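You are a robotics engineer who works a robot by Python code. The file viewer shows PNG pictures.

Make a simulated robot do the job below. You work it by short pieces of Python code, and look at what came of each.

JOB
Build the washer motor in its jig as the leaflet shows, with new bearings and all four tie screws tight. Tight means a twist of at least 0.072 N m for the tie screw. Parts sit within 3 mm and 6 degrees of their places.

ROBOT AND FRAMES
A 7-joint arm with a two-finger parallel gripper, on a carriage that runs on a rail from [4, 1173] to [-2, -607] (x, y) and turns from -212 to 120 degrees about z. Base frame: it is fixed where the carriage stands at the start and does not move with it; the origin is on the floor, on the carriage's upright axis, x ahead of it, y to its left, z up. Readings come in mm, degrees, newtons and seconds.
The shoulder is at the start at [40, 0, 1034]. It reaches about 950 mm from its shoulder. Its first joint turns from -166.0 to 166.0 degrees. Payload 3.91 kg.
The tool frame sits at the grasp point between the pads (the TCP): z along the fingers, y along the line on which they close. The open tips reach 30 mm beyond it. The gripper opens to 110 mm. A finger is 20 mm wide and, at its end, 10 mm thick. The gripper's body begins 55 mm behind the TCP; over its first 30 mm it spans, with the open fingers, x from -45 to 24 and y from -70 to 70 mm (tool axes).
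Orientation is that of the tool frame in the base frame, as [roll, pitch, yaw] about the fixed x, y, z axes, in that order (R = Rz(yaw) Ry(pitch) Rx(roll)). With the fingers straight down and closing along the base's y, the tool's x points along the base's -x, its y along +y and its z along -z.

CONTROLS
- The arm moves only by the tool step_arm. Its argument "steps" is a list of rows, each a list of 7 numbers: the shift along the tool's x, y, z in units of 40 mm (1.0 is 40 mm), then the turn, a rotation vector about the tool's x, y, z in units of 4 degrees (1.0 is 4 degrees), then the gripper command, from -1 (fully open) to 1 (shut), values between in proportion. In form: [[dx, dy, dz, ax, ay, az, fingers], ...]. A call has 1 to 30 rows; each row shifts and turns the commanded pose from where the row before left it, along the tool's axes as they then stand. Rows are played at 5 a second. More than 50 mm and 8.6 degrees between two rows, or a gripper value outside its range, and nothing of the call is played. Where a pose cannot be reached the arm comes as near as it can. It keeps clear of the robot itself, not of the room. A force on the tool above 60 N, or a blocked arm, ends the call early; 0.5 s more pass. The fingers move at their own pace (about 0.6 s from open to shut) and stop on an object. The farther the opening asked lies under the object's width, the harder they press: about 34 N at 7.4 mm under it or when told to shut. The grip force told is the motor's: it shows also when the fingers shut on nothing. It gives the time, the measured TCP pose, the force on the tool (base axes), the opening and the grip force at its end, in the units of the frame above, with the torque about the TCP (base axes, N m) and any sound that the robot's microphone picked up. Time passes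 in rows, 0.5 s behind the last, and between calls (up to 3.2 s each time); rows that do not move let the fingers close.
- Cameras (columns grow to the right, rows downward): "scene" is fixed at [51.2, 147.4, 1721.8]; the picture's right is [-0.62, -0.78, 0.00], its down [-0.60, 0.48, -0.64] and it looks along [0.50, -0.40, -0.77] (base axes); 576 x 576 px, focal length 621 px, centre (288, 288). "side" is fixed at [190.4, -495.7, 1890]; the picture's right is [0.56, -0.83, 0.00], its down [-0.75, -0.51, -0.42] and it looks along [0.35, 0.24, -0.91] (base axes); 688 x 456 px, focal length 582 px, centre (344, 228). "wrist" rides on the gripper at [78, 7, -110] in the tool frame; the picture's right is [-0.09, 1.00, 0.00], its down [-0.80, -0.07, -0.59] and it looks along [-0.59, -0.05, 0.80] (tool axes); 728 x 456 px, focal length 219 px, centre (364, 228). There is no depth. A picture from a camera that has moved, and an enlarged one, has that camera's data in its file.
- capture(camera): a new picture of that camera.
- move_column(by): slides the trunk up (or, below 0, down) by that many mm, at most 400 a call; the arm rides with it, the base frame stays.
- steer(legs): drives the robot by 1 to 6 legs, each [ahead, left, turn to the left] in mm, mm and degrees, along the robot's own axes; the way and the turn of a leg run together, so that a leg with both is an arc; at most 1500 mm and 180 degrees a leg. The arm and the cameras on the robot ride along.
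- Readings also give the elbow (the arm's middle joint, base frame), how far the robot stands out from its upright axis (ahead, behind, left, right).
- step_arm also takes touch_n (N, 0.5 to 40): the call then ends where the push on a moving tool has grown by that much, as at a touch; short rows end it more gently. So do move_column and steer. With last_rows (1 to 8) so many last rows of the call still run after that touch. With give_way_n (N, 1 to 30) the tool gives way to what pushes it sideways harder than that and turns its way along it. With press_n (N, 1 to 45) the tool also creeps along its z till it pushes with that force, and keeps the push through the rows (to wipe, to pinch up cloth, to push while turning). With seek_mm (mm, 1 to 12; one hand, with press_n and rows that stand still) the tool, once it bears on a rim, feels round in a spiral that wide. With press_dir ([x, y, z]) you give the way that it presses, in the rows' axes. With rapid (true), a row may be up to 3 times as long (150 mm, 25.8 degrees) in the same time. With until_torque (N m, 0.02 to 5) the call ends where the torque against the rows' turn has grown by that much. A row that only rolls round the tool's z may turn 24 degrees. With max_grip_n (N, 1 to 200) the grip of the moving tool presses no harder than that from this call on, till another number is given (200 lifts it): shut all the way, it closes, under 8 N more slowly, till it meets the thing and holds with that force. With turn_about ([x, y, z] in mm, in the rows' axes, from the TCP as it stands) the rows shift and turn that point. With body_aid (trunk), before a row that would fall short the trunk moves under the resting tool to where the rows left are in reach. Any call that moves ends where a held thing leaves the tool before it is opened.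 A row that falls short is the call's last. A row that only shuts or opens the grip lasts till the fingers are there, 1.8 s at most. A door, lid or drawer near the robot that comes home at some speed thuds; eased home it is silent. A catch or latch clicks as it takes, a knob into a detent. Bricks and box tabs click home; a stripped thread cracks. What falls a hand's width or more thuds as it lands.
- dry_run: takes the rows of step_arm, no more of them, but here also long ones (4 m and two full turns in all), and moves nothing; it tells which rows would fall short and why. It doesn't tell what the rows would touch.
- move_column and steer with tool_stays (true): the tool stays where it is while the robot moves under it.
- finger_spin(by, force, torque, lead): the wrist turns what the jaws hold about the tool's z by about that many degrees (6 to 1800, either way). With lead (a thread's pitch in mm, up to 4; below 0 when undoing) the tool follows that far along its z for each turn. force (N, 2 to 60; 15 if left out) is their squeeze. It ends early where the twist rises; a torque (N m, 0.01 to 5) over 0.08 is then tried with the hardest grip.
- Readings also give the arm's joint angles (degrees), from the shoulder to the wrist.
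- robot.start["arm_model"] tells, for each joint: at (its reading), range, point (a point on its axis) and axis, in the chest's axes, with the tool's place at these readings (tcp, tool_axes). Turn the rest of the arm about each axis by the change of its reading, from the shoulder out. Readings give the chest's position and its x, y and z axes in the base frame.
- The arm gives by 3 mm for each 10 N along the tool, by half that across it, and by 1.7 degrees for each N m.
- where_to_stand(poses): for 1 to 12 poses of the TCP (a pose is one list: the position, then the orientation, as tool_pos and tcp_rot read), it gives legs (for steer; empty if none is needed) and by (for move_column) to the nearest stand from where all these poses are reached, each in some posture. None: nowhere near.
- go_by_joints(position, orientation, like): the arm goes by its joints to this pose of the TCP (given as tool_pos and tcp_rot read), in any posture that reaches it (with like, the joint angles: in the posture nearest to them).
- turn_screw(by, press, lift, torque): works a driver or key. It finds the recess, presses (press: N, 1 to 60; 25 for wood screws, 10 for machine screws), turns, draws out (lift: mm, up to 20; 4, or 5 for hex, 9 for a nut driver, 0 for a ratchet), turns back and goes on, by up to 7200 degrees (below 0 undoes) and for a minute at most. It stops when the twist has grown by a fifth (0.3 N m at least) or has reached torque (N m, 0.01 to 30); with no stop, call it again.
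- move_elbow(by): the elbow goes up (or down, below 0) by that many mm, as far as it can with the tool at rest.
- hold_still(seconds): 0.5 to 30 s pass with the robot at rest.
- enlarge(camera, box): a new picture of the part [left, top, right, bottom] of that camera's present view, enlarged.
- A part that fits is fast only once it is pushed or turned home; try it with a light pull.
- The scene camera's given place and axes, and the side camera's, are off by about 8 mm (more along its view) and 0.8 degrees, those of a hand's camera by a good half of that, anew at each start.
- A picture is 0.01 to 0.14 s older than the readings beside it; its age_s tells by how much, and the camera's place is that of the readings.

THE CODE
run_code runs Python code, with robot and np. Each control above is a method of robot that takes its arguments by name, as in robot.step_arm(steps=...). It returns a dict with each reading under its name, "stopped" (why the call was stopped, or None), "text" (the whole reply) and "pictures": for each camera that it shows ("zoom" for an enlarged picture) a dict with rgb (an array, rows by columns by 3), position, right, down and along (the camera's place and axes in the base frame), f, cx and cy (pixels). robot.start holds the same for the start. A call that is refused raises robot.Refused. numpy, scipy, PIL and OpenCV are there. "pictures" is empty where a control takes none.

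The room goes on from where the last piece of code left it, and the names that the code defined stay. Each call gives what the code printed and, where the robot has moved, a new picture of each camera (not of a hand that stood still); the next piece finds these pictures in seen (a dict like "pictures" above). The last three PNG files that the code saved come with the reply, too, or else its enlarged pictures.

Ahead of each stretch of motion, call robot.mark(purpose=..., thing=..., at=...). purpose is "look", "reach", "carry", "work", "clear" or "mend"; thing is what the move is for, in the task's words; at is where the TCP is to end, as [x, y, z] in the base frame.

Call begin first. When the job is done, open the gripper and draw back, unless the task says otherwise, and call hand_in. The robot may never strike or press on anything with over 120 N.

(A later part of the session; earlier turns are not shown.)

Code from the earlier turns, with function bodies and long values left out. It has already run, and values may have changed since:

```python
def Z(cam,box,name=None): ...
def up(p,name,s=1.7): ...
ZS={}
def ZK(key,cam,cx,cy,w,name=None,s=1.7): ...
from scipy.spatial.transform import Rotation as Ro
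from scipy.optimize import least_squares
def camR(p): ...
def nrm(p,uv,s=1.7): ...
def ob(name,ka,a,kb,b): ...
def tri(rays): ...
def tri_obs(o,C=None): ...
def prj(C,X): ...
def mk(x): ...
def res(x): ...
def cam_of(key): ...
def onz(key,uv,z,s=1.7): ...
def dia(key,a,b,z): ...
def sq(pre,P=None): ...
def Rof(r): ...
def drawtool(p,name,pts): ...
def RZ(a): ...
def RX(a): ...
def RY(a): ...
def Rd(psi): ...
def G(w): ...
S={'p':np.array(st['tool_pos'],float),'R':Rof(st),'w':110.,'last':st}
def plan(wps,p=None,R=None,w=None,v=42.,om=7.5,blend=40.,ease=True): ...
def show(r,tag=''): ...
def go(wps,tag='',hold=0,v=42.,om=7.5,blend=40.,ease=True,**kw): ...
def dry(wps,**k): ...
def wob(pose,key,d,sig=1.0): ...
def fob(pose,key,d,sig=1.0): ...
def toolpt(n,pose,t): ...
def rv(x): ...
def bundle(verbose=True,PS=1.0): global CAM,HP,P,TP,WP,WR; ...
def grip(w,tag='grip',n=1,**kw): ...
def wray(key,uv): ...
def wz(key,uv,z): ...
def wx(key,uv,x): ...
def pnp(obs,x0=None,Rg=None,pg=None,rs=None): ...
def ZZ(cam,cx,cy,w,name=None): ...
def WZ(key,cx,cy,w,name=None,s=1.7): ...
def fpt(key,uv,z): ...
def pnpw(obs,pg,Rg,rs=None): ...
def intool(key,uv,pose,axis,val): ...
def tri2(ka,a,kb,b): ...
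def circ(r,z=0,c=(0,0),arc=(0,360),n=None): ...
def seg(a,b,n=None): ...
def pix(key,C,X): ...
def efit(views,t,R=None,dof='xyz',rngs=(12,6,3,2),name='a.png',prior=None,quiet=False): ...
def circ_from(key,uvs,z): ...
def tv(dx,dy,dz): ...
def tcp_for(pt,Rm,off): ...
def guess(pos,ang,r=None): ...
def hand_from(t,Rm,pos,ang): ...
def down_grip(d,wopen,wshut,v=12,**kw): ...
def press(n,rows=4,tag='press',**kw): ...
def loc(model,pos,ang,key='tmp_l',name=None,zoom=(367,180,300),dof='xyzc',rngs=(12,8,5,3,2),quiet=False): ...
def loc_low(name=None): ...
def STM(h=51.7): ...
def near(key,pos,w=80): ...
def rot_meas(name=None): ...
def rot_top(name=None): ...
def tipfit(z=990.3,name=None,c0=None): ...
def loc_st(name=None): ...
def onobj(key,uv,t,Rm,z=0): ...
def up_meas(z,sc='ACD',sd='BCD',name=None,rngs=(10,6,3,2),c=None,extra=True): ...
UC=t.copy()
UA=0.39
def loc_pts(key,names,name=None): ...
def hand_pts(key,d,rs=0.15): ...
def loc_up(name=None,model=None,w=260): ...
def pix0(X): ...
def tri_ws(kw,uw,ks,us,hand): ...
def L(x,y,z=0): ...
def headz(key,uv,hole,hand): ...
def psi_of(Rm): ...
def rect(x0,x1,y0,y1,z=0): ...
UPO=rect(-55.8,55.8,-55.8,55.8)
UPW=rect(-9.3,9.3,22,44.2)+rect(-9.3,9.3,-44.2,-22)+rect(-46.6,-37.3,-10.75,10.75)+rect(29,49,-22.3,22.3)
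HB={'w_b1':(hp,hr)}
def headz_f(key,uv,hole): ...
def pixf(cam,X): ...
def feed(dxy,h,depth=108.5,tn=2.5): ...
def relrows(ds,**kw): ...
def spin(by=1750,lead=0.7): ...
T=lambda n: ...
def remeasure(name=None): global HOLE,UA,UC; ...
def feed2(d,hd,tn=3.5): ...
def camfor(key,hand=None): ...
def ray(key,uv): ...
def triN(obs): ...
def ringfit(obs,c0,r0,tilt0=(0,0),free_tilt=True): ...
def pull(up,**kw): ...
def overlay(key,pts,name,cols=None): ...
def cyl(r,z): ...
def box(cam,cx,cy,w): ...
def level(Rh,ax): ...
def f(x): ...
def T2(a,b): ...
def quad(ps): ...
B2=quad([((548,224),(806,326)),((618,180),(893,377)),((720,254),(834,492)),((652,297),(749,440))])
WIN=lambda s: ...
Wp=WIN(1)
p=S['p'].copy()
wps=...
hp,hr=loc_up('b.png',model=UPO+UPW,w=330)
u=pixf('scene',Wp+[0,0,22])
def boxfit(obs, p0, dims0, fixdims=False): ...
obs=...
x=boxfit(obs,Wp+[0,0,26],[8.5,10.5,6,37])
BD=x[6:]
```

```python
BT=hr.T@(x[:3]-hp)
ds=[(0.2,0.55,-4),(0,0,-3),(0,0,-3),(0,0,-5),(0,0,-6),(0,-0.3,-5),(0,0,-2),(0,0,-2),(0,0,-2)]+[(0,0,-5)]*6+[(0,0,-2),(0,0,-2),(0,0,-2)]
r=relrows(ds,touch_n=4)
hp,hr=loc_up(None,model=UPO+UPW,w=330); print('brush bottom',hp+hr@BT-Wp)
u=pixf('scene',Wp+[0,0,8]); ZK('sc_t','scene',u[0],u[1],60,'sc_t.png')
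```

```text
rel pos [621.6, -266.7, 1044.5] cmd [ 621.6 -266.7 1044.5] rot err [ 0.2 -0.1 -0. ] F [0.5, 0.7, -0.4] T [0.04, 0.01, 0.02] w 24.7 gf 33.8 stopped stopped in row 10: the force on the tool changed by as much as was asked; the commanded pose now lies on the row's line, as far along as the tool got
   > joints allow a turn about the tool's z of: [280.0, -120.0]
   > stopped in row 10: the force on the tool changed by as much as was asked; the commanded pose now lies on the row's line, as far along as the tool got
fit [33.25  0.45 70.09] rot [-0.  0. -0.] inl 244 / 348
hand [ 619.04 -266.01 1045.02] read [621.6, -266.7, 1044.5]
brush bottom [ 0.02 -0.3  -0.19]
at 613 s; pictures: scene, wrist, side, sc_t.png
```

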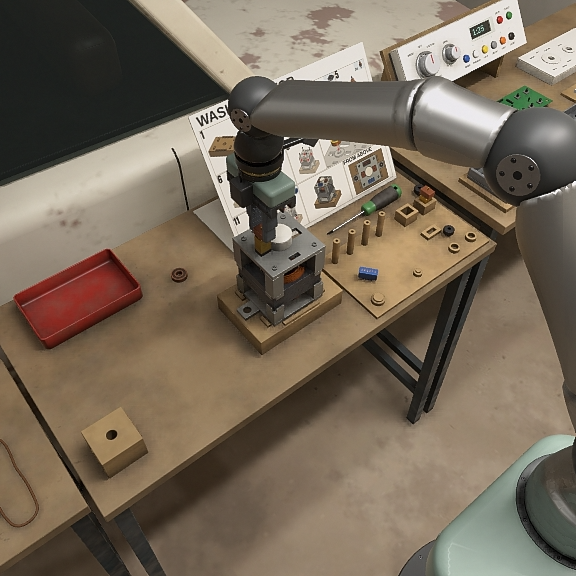

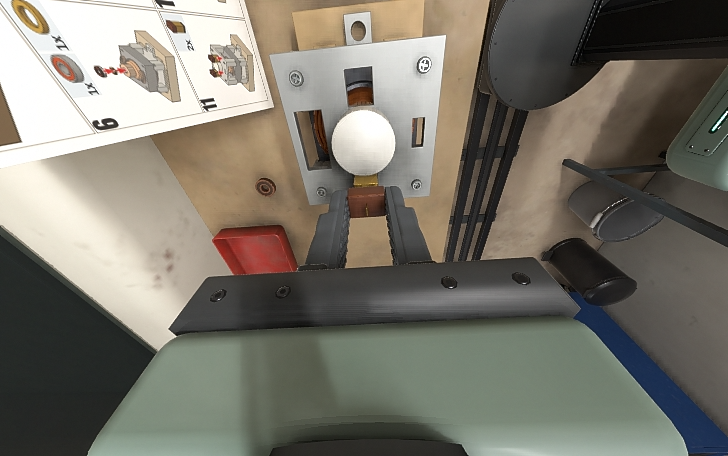

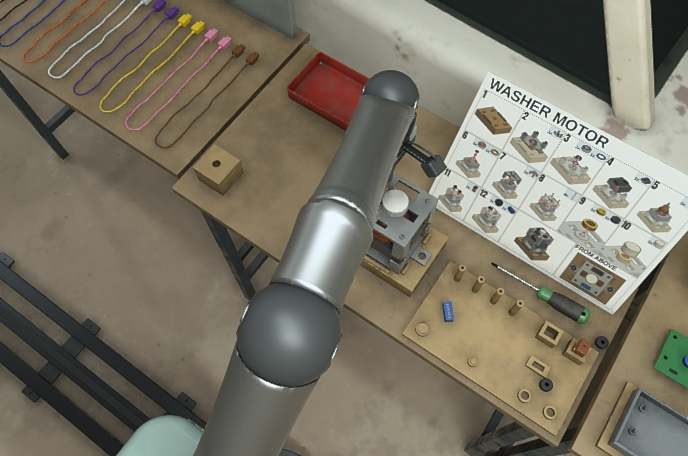

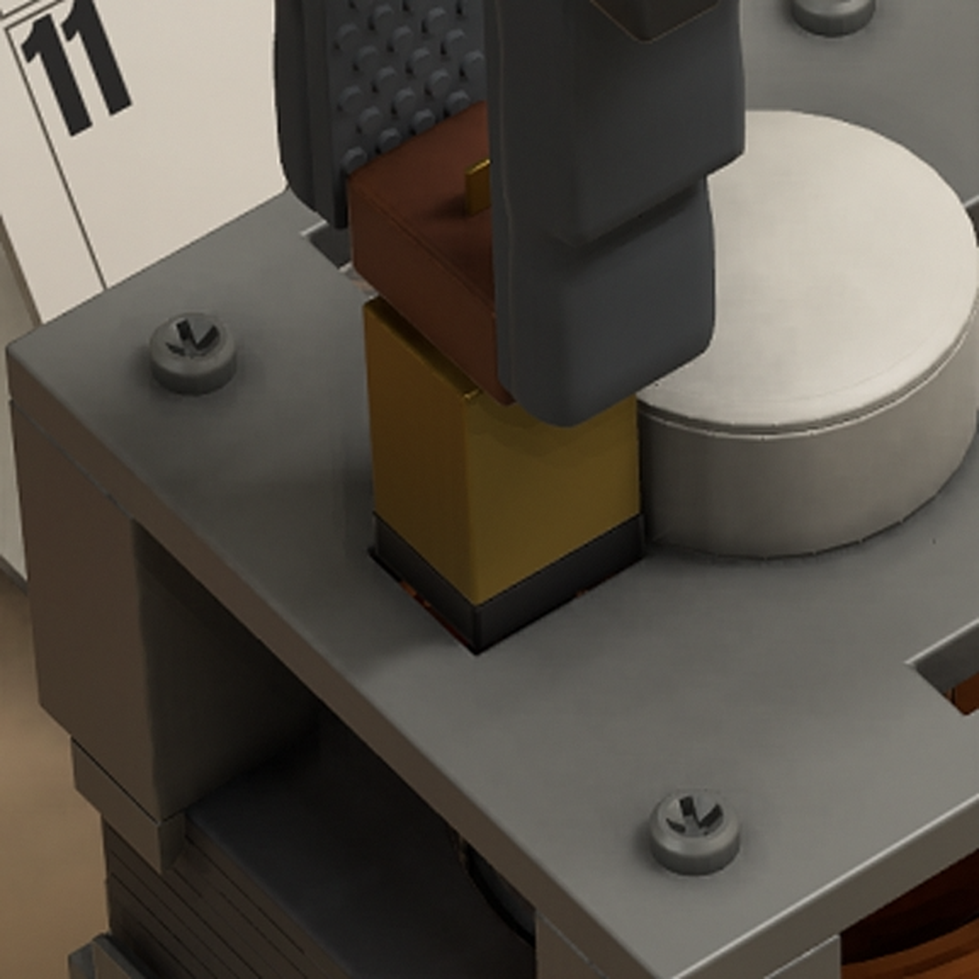

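```python
ds=[(0,0.6,0.2),(0,0,-1),(0,0,-1.5),(0,0,-2.5)]+[(0,0,-5)]*5+[(0,0,-3),(0,0,-2),(0,0,-2),(0,0,-2)]
r=relrows(ds,touch_n=5)
hp,hr=loc_up(None,model=UPO+UPW,w=330); print('brush bottom',hp+hr@BT-Wp)
ZK('sc_t','scene',u[0],u[1],60,'sc_t.png')
```

```text
rel pos [620.6, -266.8, 1008.7] cmd [ 620.6 -266.8 1008.7] rot err [-0.  -0.2  0. ] F [-2.0, 0.8, -0.5] T [-0.08, -0.13, 0.06] w 24.7 gf 34.0 stopped stopped in row 13: the force on the tool changed by as much as was asked; the commanded pose now lies on the row's line, as far along as the tool got
   > joints allow a turn about the tool's z of: [290.0, -120.0]
   > heard: snap
   > stopped in row 13: the force on the tool changed by as much as was asked; the commanded pose now lies on the row's line, as far along as the tool got
fit [33.87  0.06 34.73] rot [ 0.    0.   -0.09] inl 210 / 348
hand [ 618.78 -265.09 1009.54] read [620.6, -266.8, 1008.7]
brush bottom [ -0.12   0.39 -35.67]
at 617 s; pictures: scene, wrist, side, sc_t.png
```

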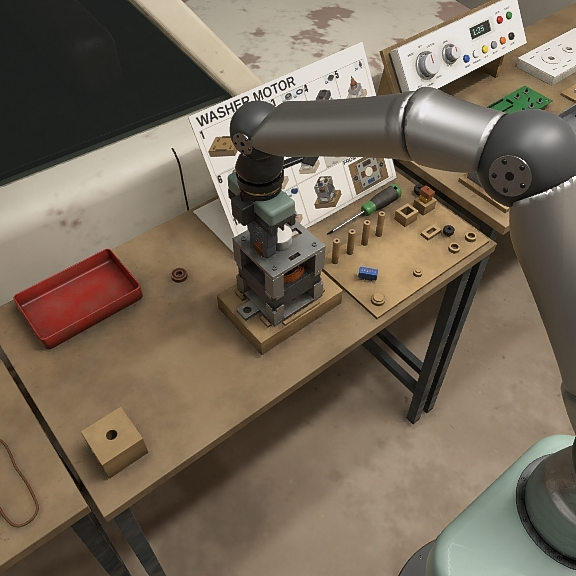

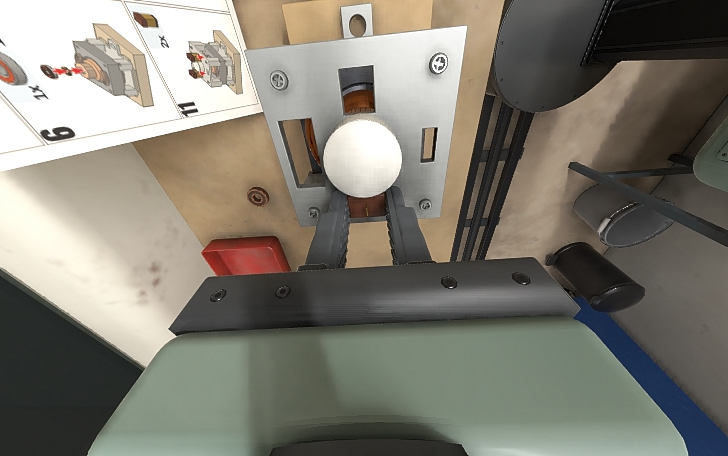

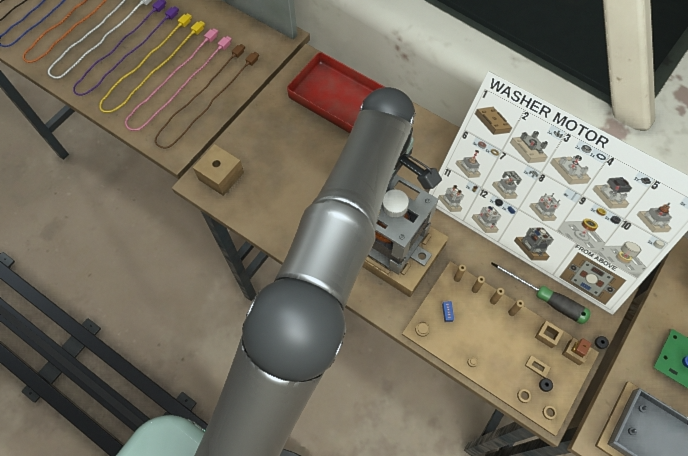

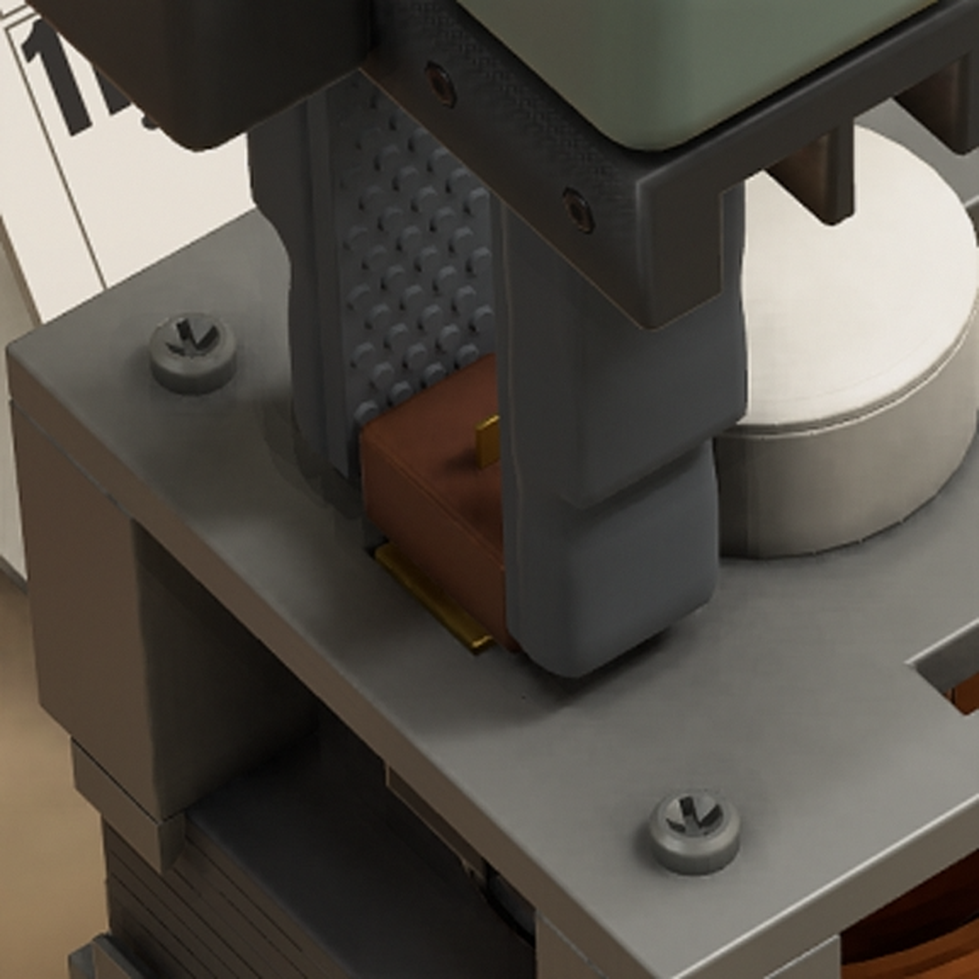

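```python
robot.mark(purpose='work',thing='brush',at=[618.8,-265.1,1009.0])
press(12,rows=5)
hp,hr=loc_up(None,model=UPO+UPW,w=330); print('brush bottom',hp+hr@BT-Wp)
pull(7.8)
hp,hr=loc_up(None,model=UPO+UPW,w=330); print('brush bottom',hp+hr@BT-Wp)
```

```text
press pos [620.6, -266.8, 1008.7] cmd [ 620.6 -266.8 1008.7] rot err [ 0.  -0.3  0.2] F [-4.3, 1.3, 12.5] T [-0.07, 0.01, -0.02] w 24.7 gf 34.3 stopped None
   > mean force: [-3.22, 0.94, 9.93]
   > joints allow a turn about the tool's z of: [290.0, -120.0]
fit [33.87  0.07 34.69] rot [ 0.    0.   -0.23] inl 228 / 348
hand [ 618.68 -265.09 1009.5 ] read [620.6, -266.8, 1008.7]
brush bottom [ -0.09   0.39 -35.71]
pull pos [620.6, -266.8, 1008.7] cmd [ 620.6 -266.8 1008.7] rot err [-0.1 -0.2  0.2] F [-2.8, 0.9, -4.7] T [-0.01, -0.16, 0.04] w 24.7 gf 34.1 stopped None
   > mean force: [-2.51, 0.93, -3.88]
   > joints allow a turn about the tool's z of: [290.0, -120.0]
fit [33.87  0.1  34.77] rot [-0.   -0.   -0.21] inl 213 / 348
hand [ 618.77 -265.03 1009.52] read [620.6, -266.8, 1008.7]
brush bottom [ -0.12   0.32 -35.69]
at 619 s; pictures: scene, wrist, side, 540_zoom.png, 542_zoom.png
```

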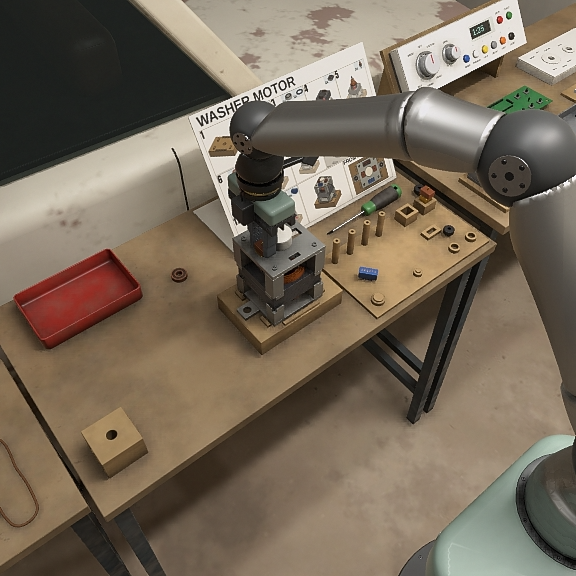

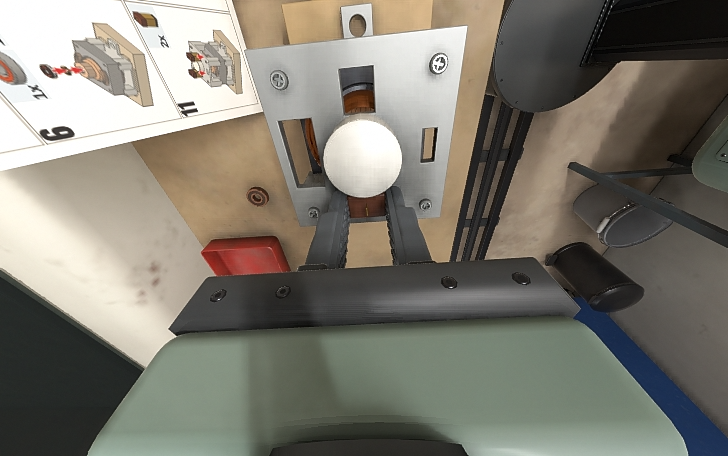

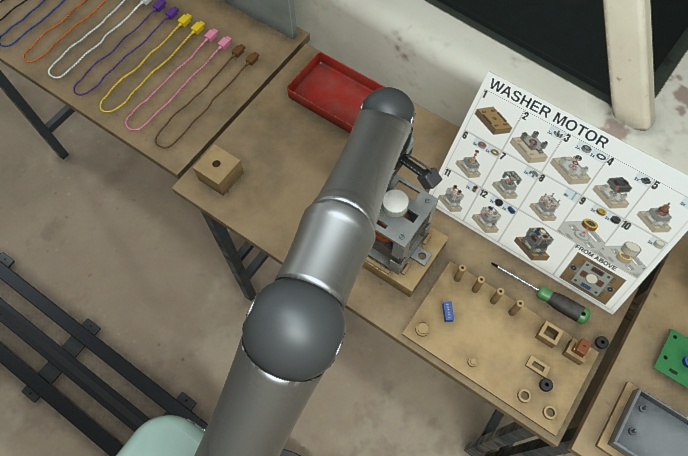

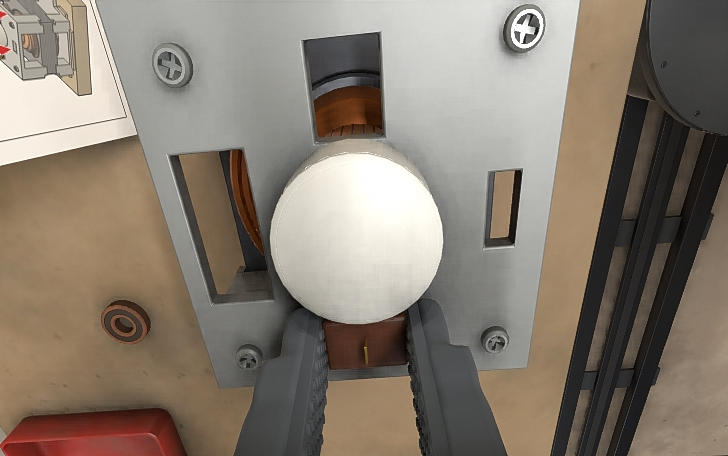

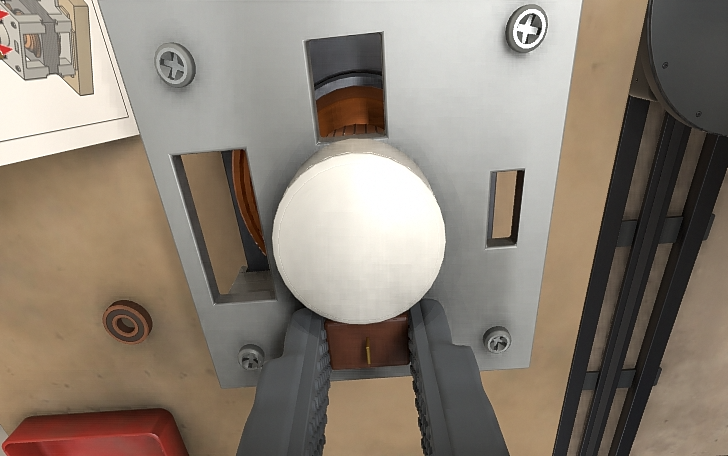

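```python
robot.mark(purpose='clear',thing='brush',at=[619,-265.3,1045])
S['p']=np.array([619.6,-265.6,1011.0])
grip(36,'open')
robot.mark(purpose='reach',thing='brush',at=[628.9,-700.1,881.3])
wps=[(S['p']+[0,0,42],Rd(90),36),(np.array([624,-480,1040.]),Rd(89.8),36),(np.array([B2[0],B2[1]+1,950.]),Rd(89.5),36),(np.array([B2[0],B2[1]+1,901.]),Rd(89.5),36)]
dry(wps)
go(wps,'to brush2',hold=1,v=46,blend=30)
WZ('w_a',367,190,120,'w_a.png'); WZ('w_b',350,130,380,'w_b.png')
ZK('sc_h1','scene',280,255,96,'sc_h1.png'); ZK('sd_h1','side',392,208,130)
```

```text
open pos [620.6, -266.8, 1008.8] cmd [ 619.6 -265.6 1011. ] rot err [-0.1 -0.2  0.2] F [1.0, -0.5, 0.1] T [-0.02, 0.0, 0.01] w 35.8 gf 0.0 stopped None
   > mean force: [-0.17, 0.08, -0.05]
   > joints allow a turn about the tool's z of: [290.0, -120.0]
14 every row is in reach
to brush2 pos [630.8, -699.1, 902.1] cmd [ 628.89 -699.14  901.  ] rot err [-0.1  0.2  0.2] F [0.5, 0.7, -0.8] T [0.01, -0.02, -0.04] w 35.8 gf 0.1 stopped None
   > joints allow a turn about the tool's z of: [310.0, -70.0]
at 623 s; pictures: scene, wrist, side, w_a.png, w_b.png, sc_h1.png
```

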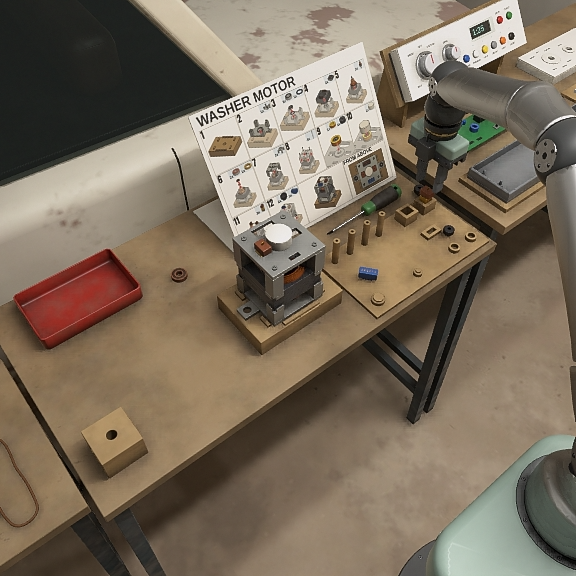

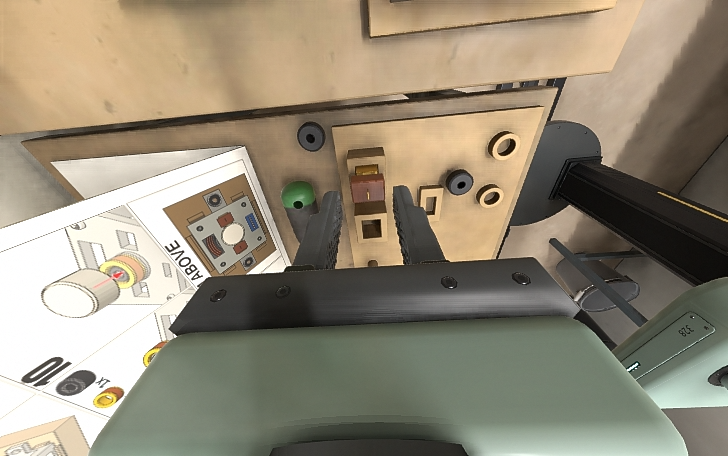

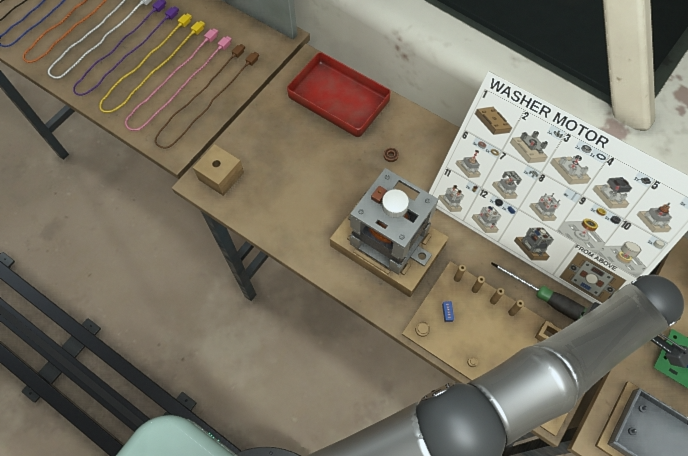

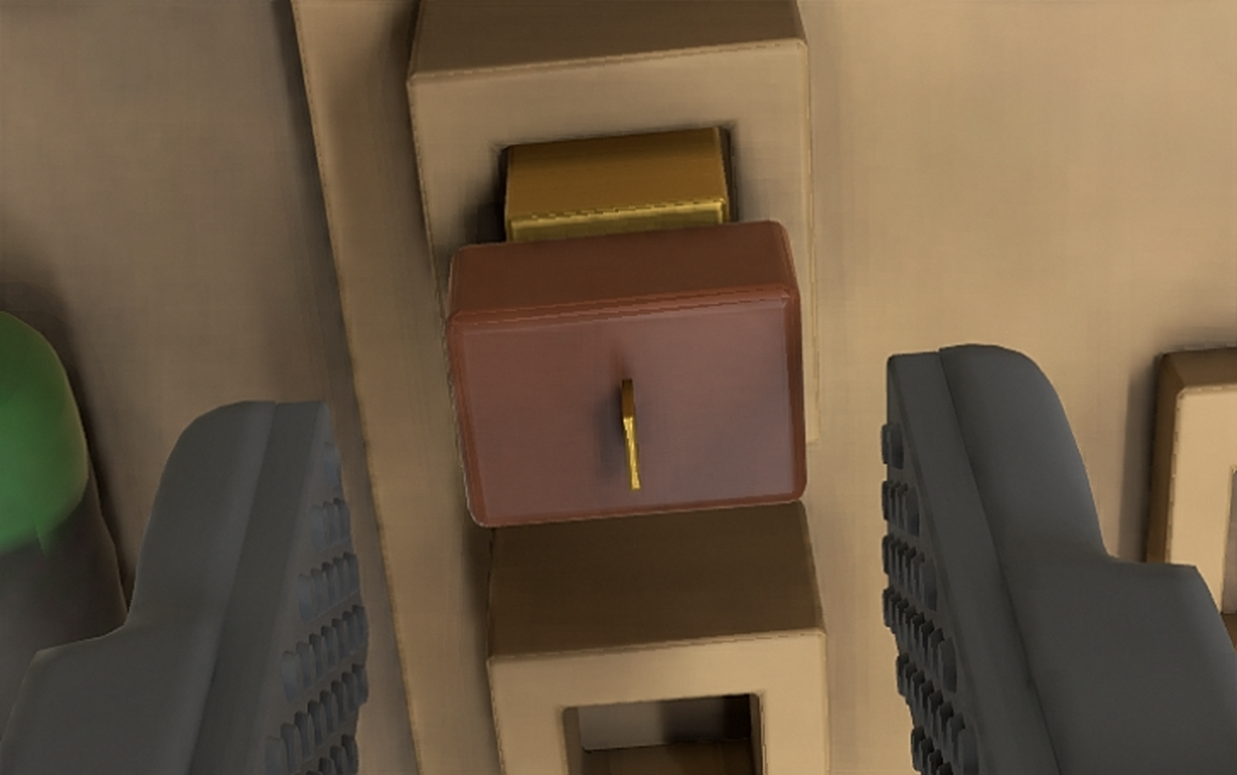

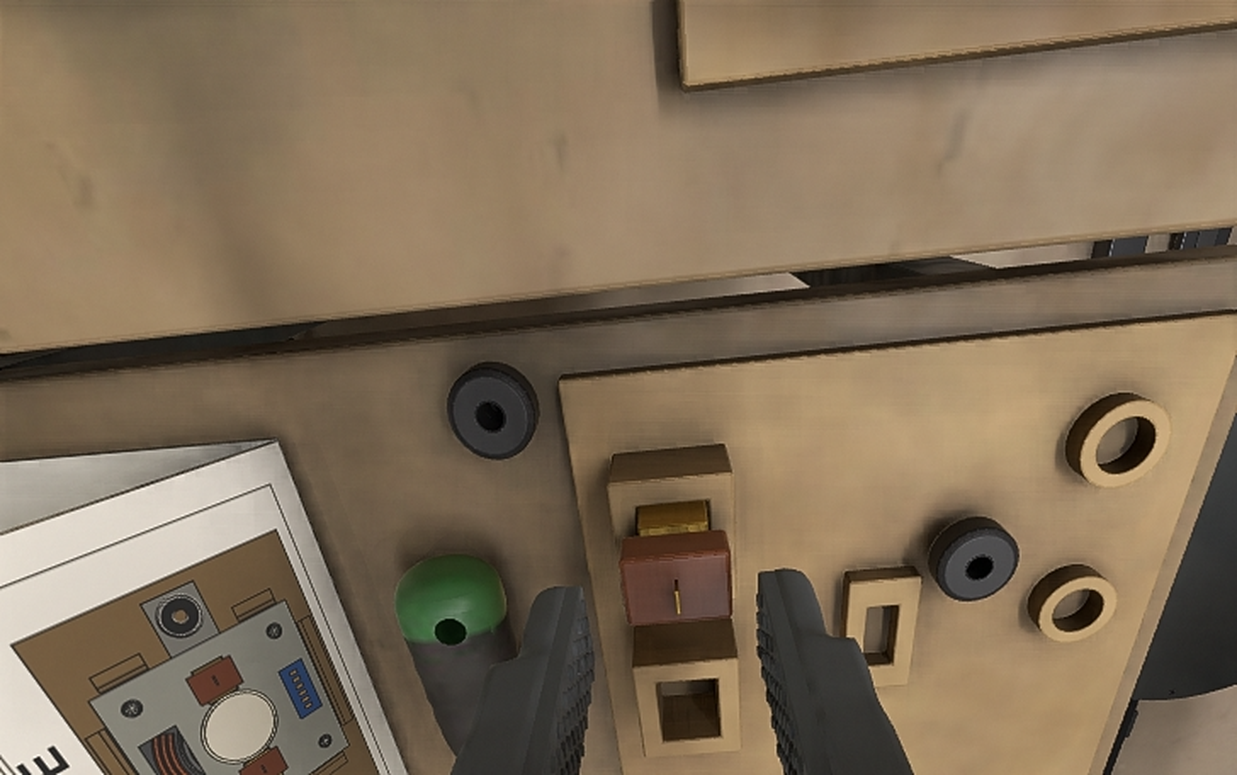

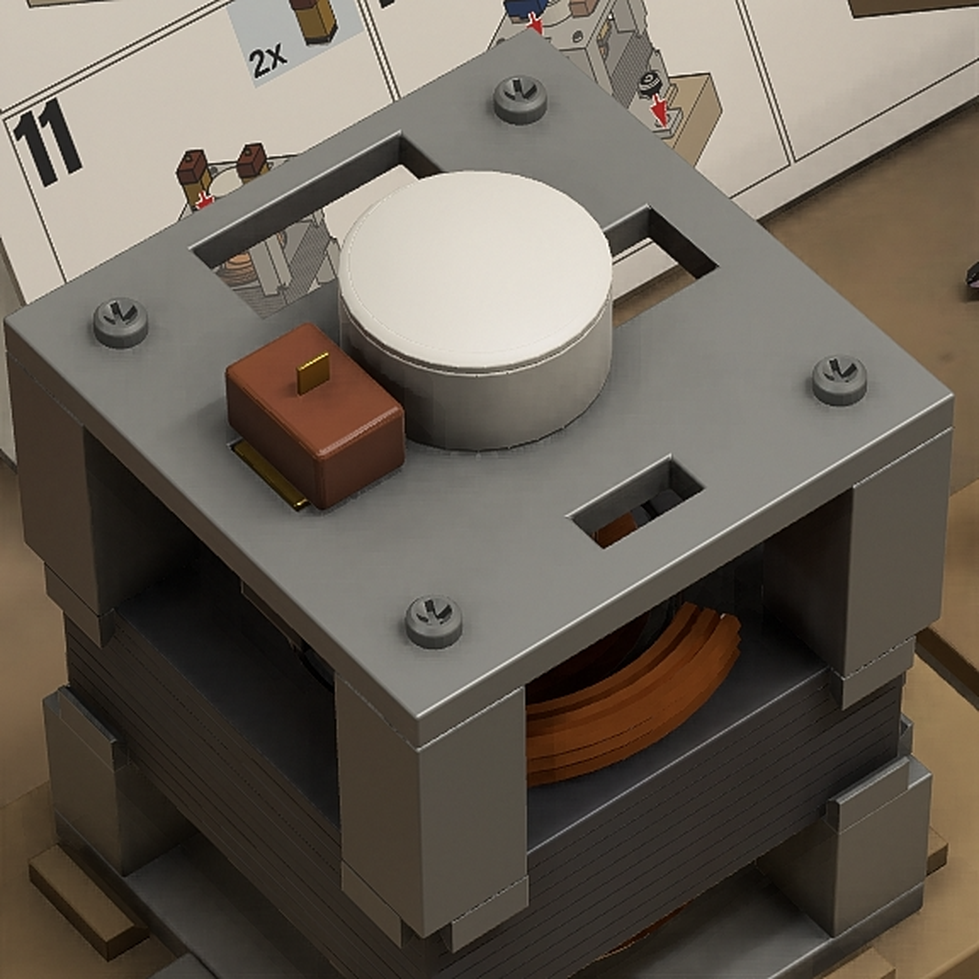

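```python
hp,hr=hand_pts('w_b',[('rub1',(979,567)),('dhole',(450,631)),(np.array([673.8,-732.5,819.0]),(489,416)),('rh1',(1076,606)),('rh2',(1122,442)),(np.array([612.72,-717.83,834.3]),(732,470))],rs=0.2)
print(hp); ZS['W_b7']=ZS['w_b']; HB['W_b7']=(hp,hr)
WZ('W_r2',310,140,120); HB['W_r2']=(hp,hr); WZ('W_r1',459,182,120); HB['W_r1']=(hp,hr)
print('B2 in tool',hr.T@(B2-hp)); z=hp[2]-859.7
top=np.array([wz('w_a',uv,z) for uv in [(460,326),(791,298),(798,497),(478,523)]]); c=top.mean(0); print(top,c)
ang=np.degrees(np.arctan2((top[1]+top[2]-top[0]-top[3])[0],(top[1]+top[2]-top[0]-top[3])[1])); print('ang',ang)
assert abs(z-42)<2.5 and abs(ang)<2
down_grip((c[0]+0.3,c[1],z-21.7),36,0)
WZ('w_a',367,190,120,'w_a.png')
```

```text
res [-1.54 -2.11 -0.11 -0.42  0.55  0.46 -0.46  1.07  2.01  1.36 -0.58 -0.35 -0.05  1.05 -1.16]
[ 629.8  -699.07  904.08]
B2 in tool [ 1.07  0.72 44.52]
[[  7.85 -10.7   44.38]
 [  7.98  13.52  44.38]
 [ -8.51  13.55  44.38]
 [ -8.68 -11.26  44.38]] [-0.34  1.28 44.38]
ang 0.3364674315148174
grip pos [629.7, -700.9, 879.7] cmd [ 627.62 -699.09  878.32] rot err [-0.1  0.1  0.2] F [0.3, 0.9, -0.7] T [-0.03, -0.02, -0.01] w 24.8 gf 34.0 stopped None
   > mean force: [0.26, -0.01, 0.16]
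   > joints allow a turn about the tool's z of: [310.0, -70.0]
at 624 s; pictures: scene, wrist, side, w_a.png
```

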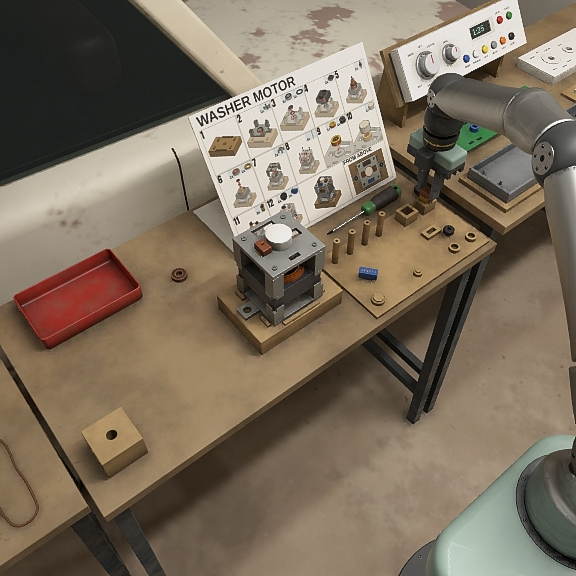

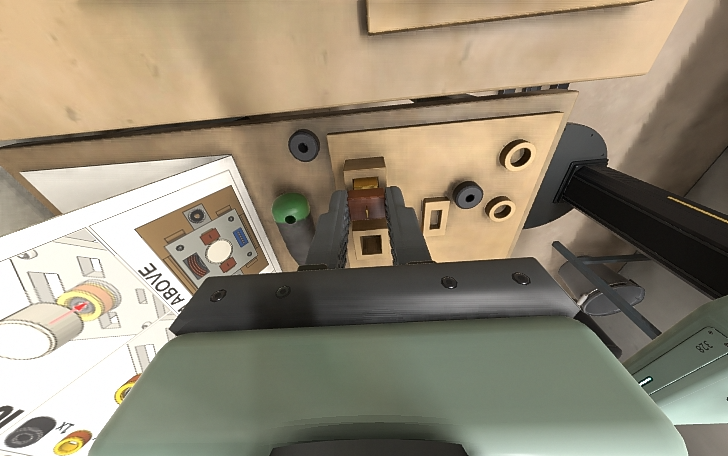

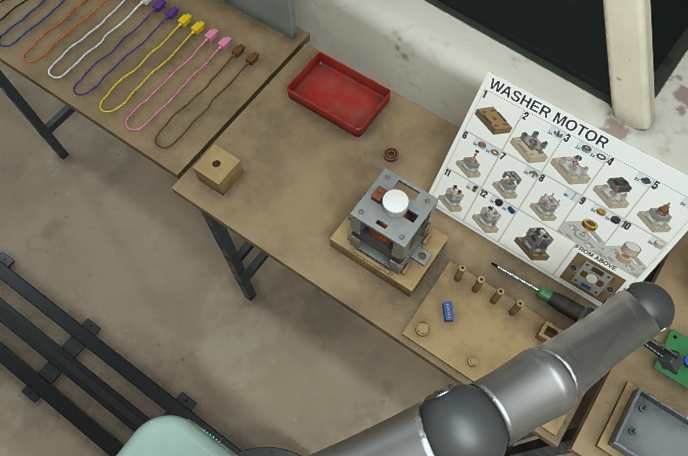

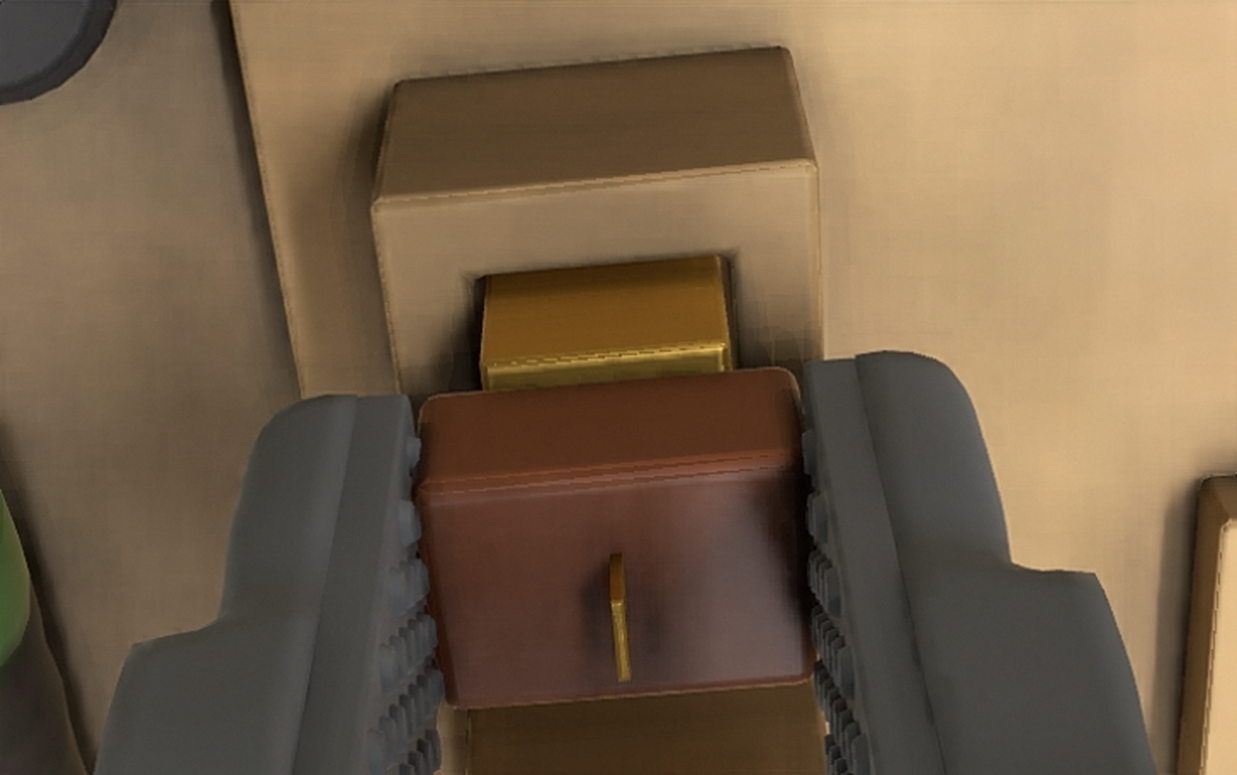

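```python
Wm=WIN(-1)
robot.mark(purpose='carry',thing='brush',at=[float(Wm[0]),float(Wm[1]-1.5),1007.5])
p=S['p'].copy()
wps=[(p+[0,0,85],Rd(89.5),0),(np.array([622,-480,1082.]),Rd(90),0),(np.array([Wm[0],Wm[1]-22,1088.]),Rd(90),0),(np.array([Wm[0],Wm[1]-2.0,1072.]),Rd(90),0)]
go(wps,'brush over',hold=1,v=40,blend=30)
hp,hr=loc_up('b.png',model=UPO+UPW[4:],w=330)
WZ('w_a',367,170,120,'w_a.png')
u=pixf('scene',Wm+[0,0,28]); ZK('sc_t','scene',u[0],u[1],60,'sc_t.png')
```

```text
brush over pos [619.9, -337.1, 1071.7] cmd [ 618.88 -334.   1072.  ] rot err [0.2 0.1 0.1] F [0.1, -0.1, -0.7] T [0.04, -0.02, 0.0] w 24.8 gf 34.0 stopped None
   > joints allow a turn about the tool's z of: [290.0, -120.0]
fit [-37.35  -0.36  97.34] rot [ 0.   -0.   -0.03] inl 172 / 296
hand [ 618.5  -336.76 1071.89] read [619.9, -337.1, 1071.7]
at 627 s; pictures: scene, wrist, side, b.png, w_a.png, sc_t.png
```

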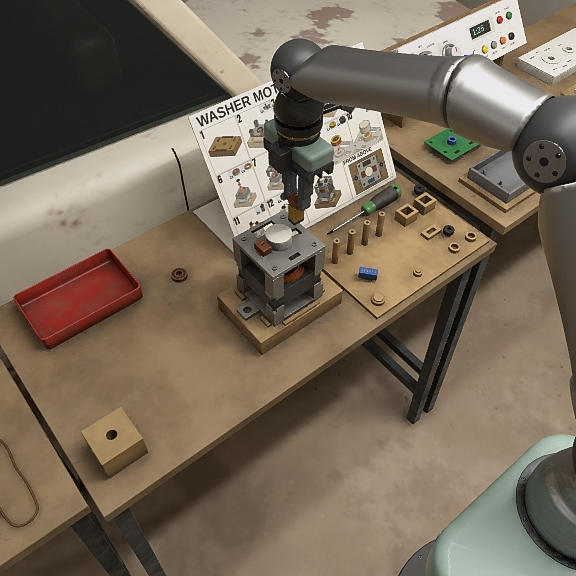

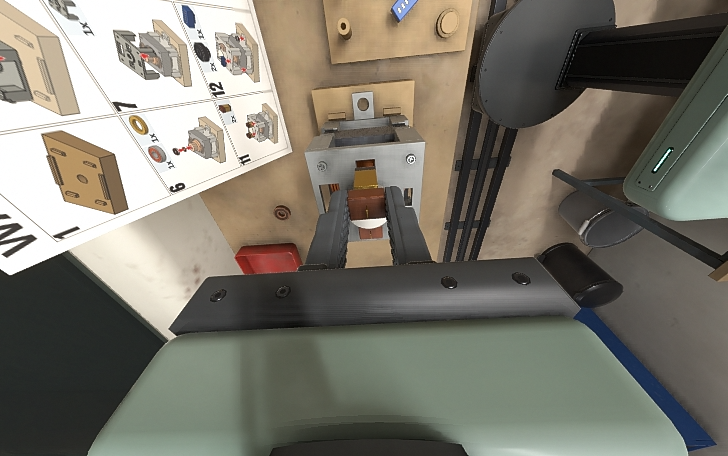

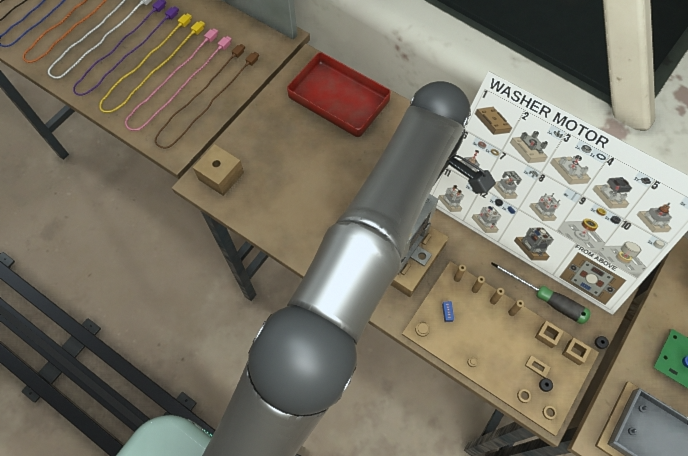

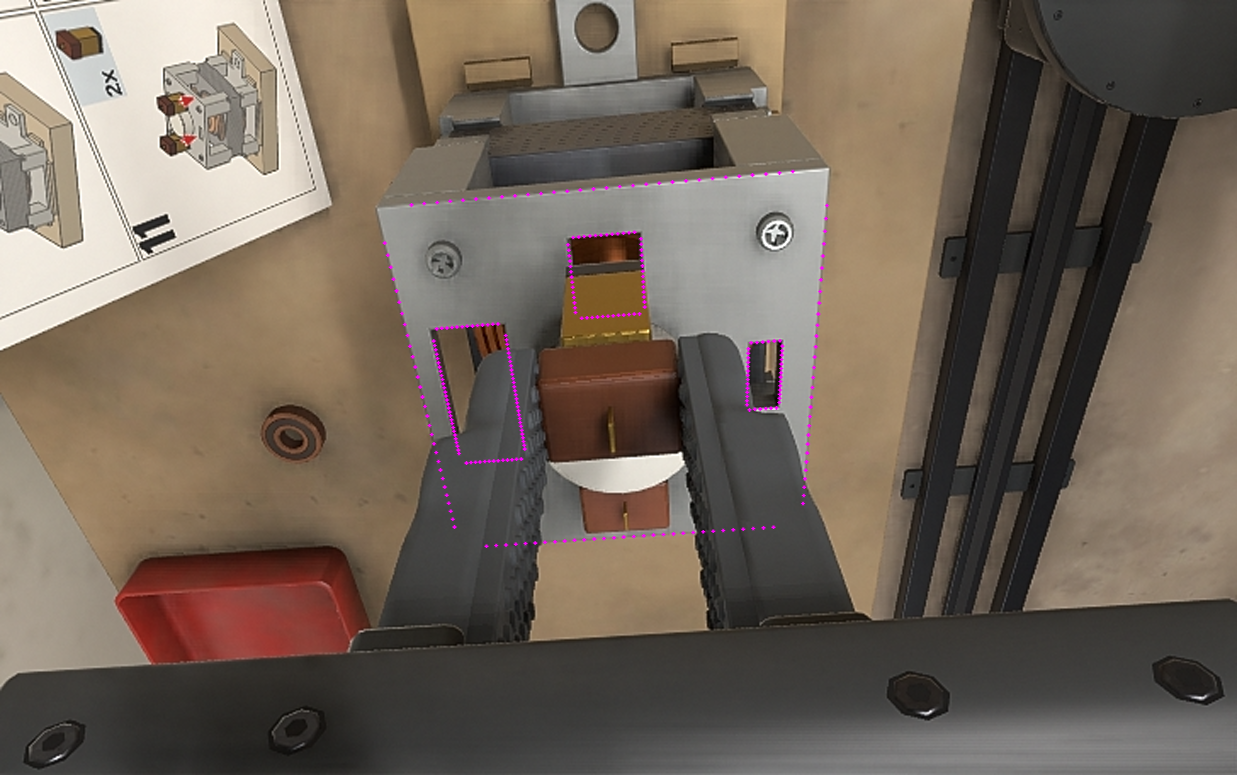

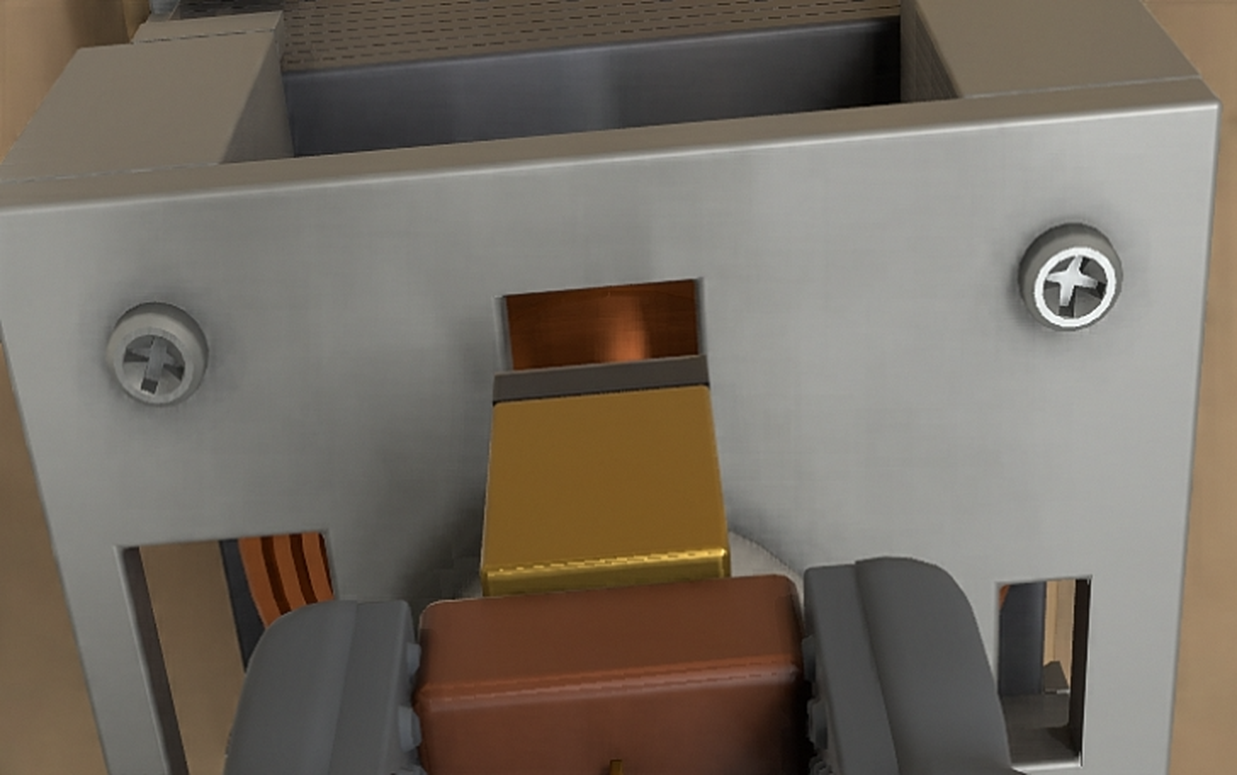

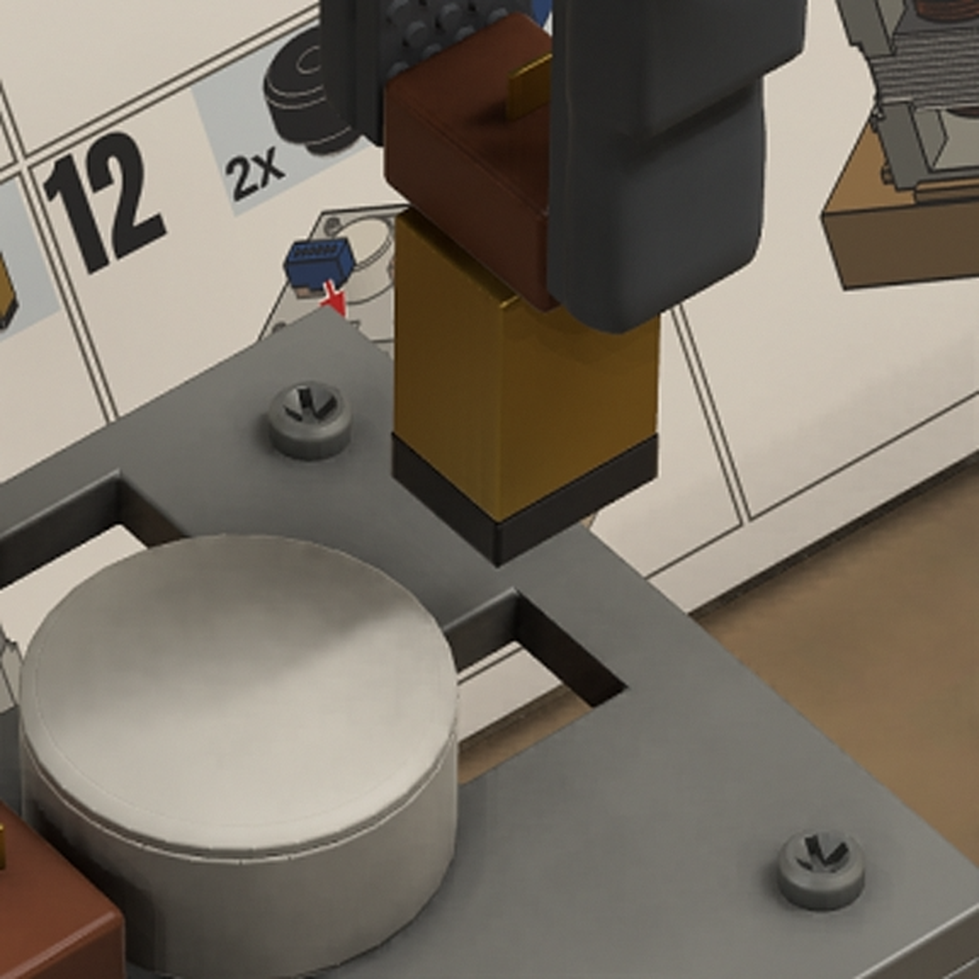

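```python
ZS['W_t']=ZS['w_a']; HB['W_t']=(hp,hr)
obs=[('sc_t',1,1,0,(391,476)),('sc_t',-1,1,0,(498,568)),('sc_t',-1,-1,0,(657,476)),('sc_t',1,1,1,(392,432)),('sc_t',-1,1,1,(499,524)),('sc_t',-1,-1,1,(658,433)),
 ('sc_t',-1,1,2,(503,305)),('sc_t',1,1,2,(396,214)),
 ('W_t',1,-1,0,(495,375)),('W_t',-1,-1,0,(706,355)),('W_t',1,-1,1,(493,404)),('W_t',-1,-1,1,(709,386)),('W_t',1,-1,2,(481,573)),('W_t',-1,-1,2,(729,551))]
x=boxfit(obs,Wm+[0,0,26],BD,True)
BT=hr.T@(x[:3]-hp); print('bottom - window',x[:3]-Wm,'in tool',BT)
print('window corners',[(onz('sc_t',uv,974.75)-UC).round(1) for uv in [(516,590),(629,687)]])
```

```text
box [ 618.54 -335.94 1003.12    0.42   -0.17    0.38    8.52   10.61    6.23   36.13] max res 1.6
bottom - window [-0.34 -3.94 28.37] in tool [-0.46 -0.01 68.78]
window corners [array([  9.5, -44.2,  -0. ]), array([ -9. , -44.3,  -0. ])]
at 627 s; pictures: none, as the robot has not moved
```

```python
def relpose(steps,pt,**kw):
    """steps: list of (world shift of the held point, world rotvec deg); pt: held point in tool"""
    p,R=S['p'].copy(),S['R'].copy(); rows=[]
    for d,a in steps:
        R2=rv(a)@R; p2=p+R@pt+np.array(d,float)-R2@pt
        rows.append([*map(float,R.T@(p2-p)/40),*map(float,np.degrees(Ro.from_matrix(R.T@R2).as_rotvec())/4),G(S['w'])]); p,R=p2,R2
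    r=robot.step_arm(steps=rows,**kw); S['R']=R; S['p']=np.array(r['tool_pos'],float) if r['stopped'] else p
    show(r,'rel'); return r
Z3=(0,0,0)
r=relpose([((0.35,2.2,-3),(-0.42,0.17,-0.35)),((0,0.7,-3),Z3),((0,0,-4),Z3),((0,0,-6),Z3),((0,0.3,-6),Z3),((0,0.3,-4.2),Z3),((0,0,0),Z3)],BT,touch_n=4)
hp,hr=loc_up(None,model=UPO+UPW[4:],w=330); print('brush bottom',hp+hr@BT-Wm)
WZ('w_a',367,170,120,'w_a.png')
u=pixf('scene',Wm+[0,0,10]); ZK('sc_t','scene',u[0],u[1],60,'sc_t.png')
```

```text
rel pos [620.6, -331.8, 1046.7] cmd [ 619.43 -329.99 1045.8 ] rot err [-0.08 -0.17 -0.05] F [0.3, -1.3, -1.1] T [-0.1, 0.0, 0.0] w 24.8 gf 33.8 stopped None
   > joints allow a turn about the tool's z of: [290.0, -120.0]
fit [-33.02   0.31  71.53] rot [ 0.   -0.   -0.13] inl 184 / 296
hand [ 618.71 -331.42 1046.51] read [620.6, -331.8, 1046.7]
brush bottom [-0.01  0.55  2.98]
at 629 s; pictures: scene, wrist, side, w_a.png, sc_t.png
```

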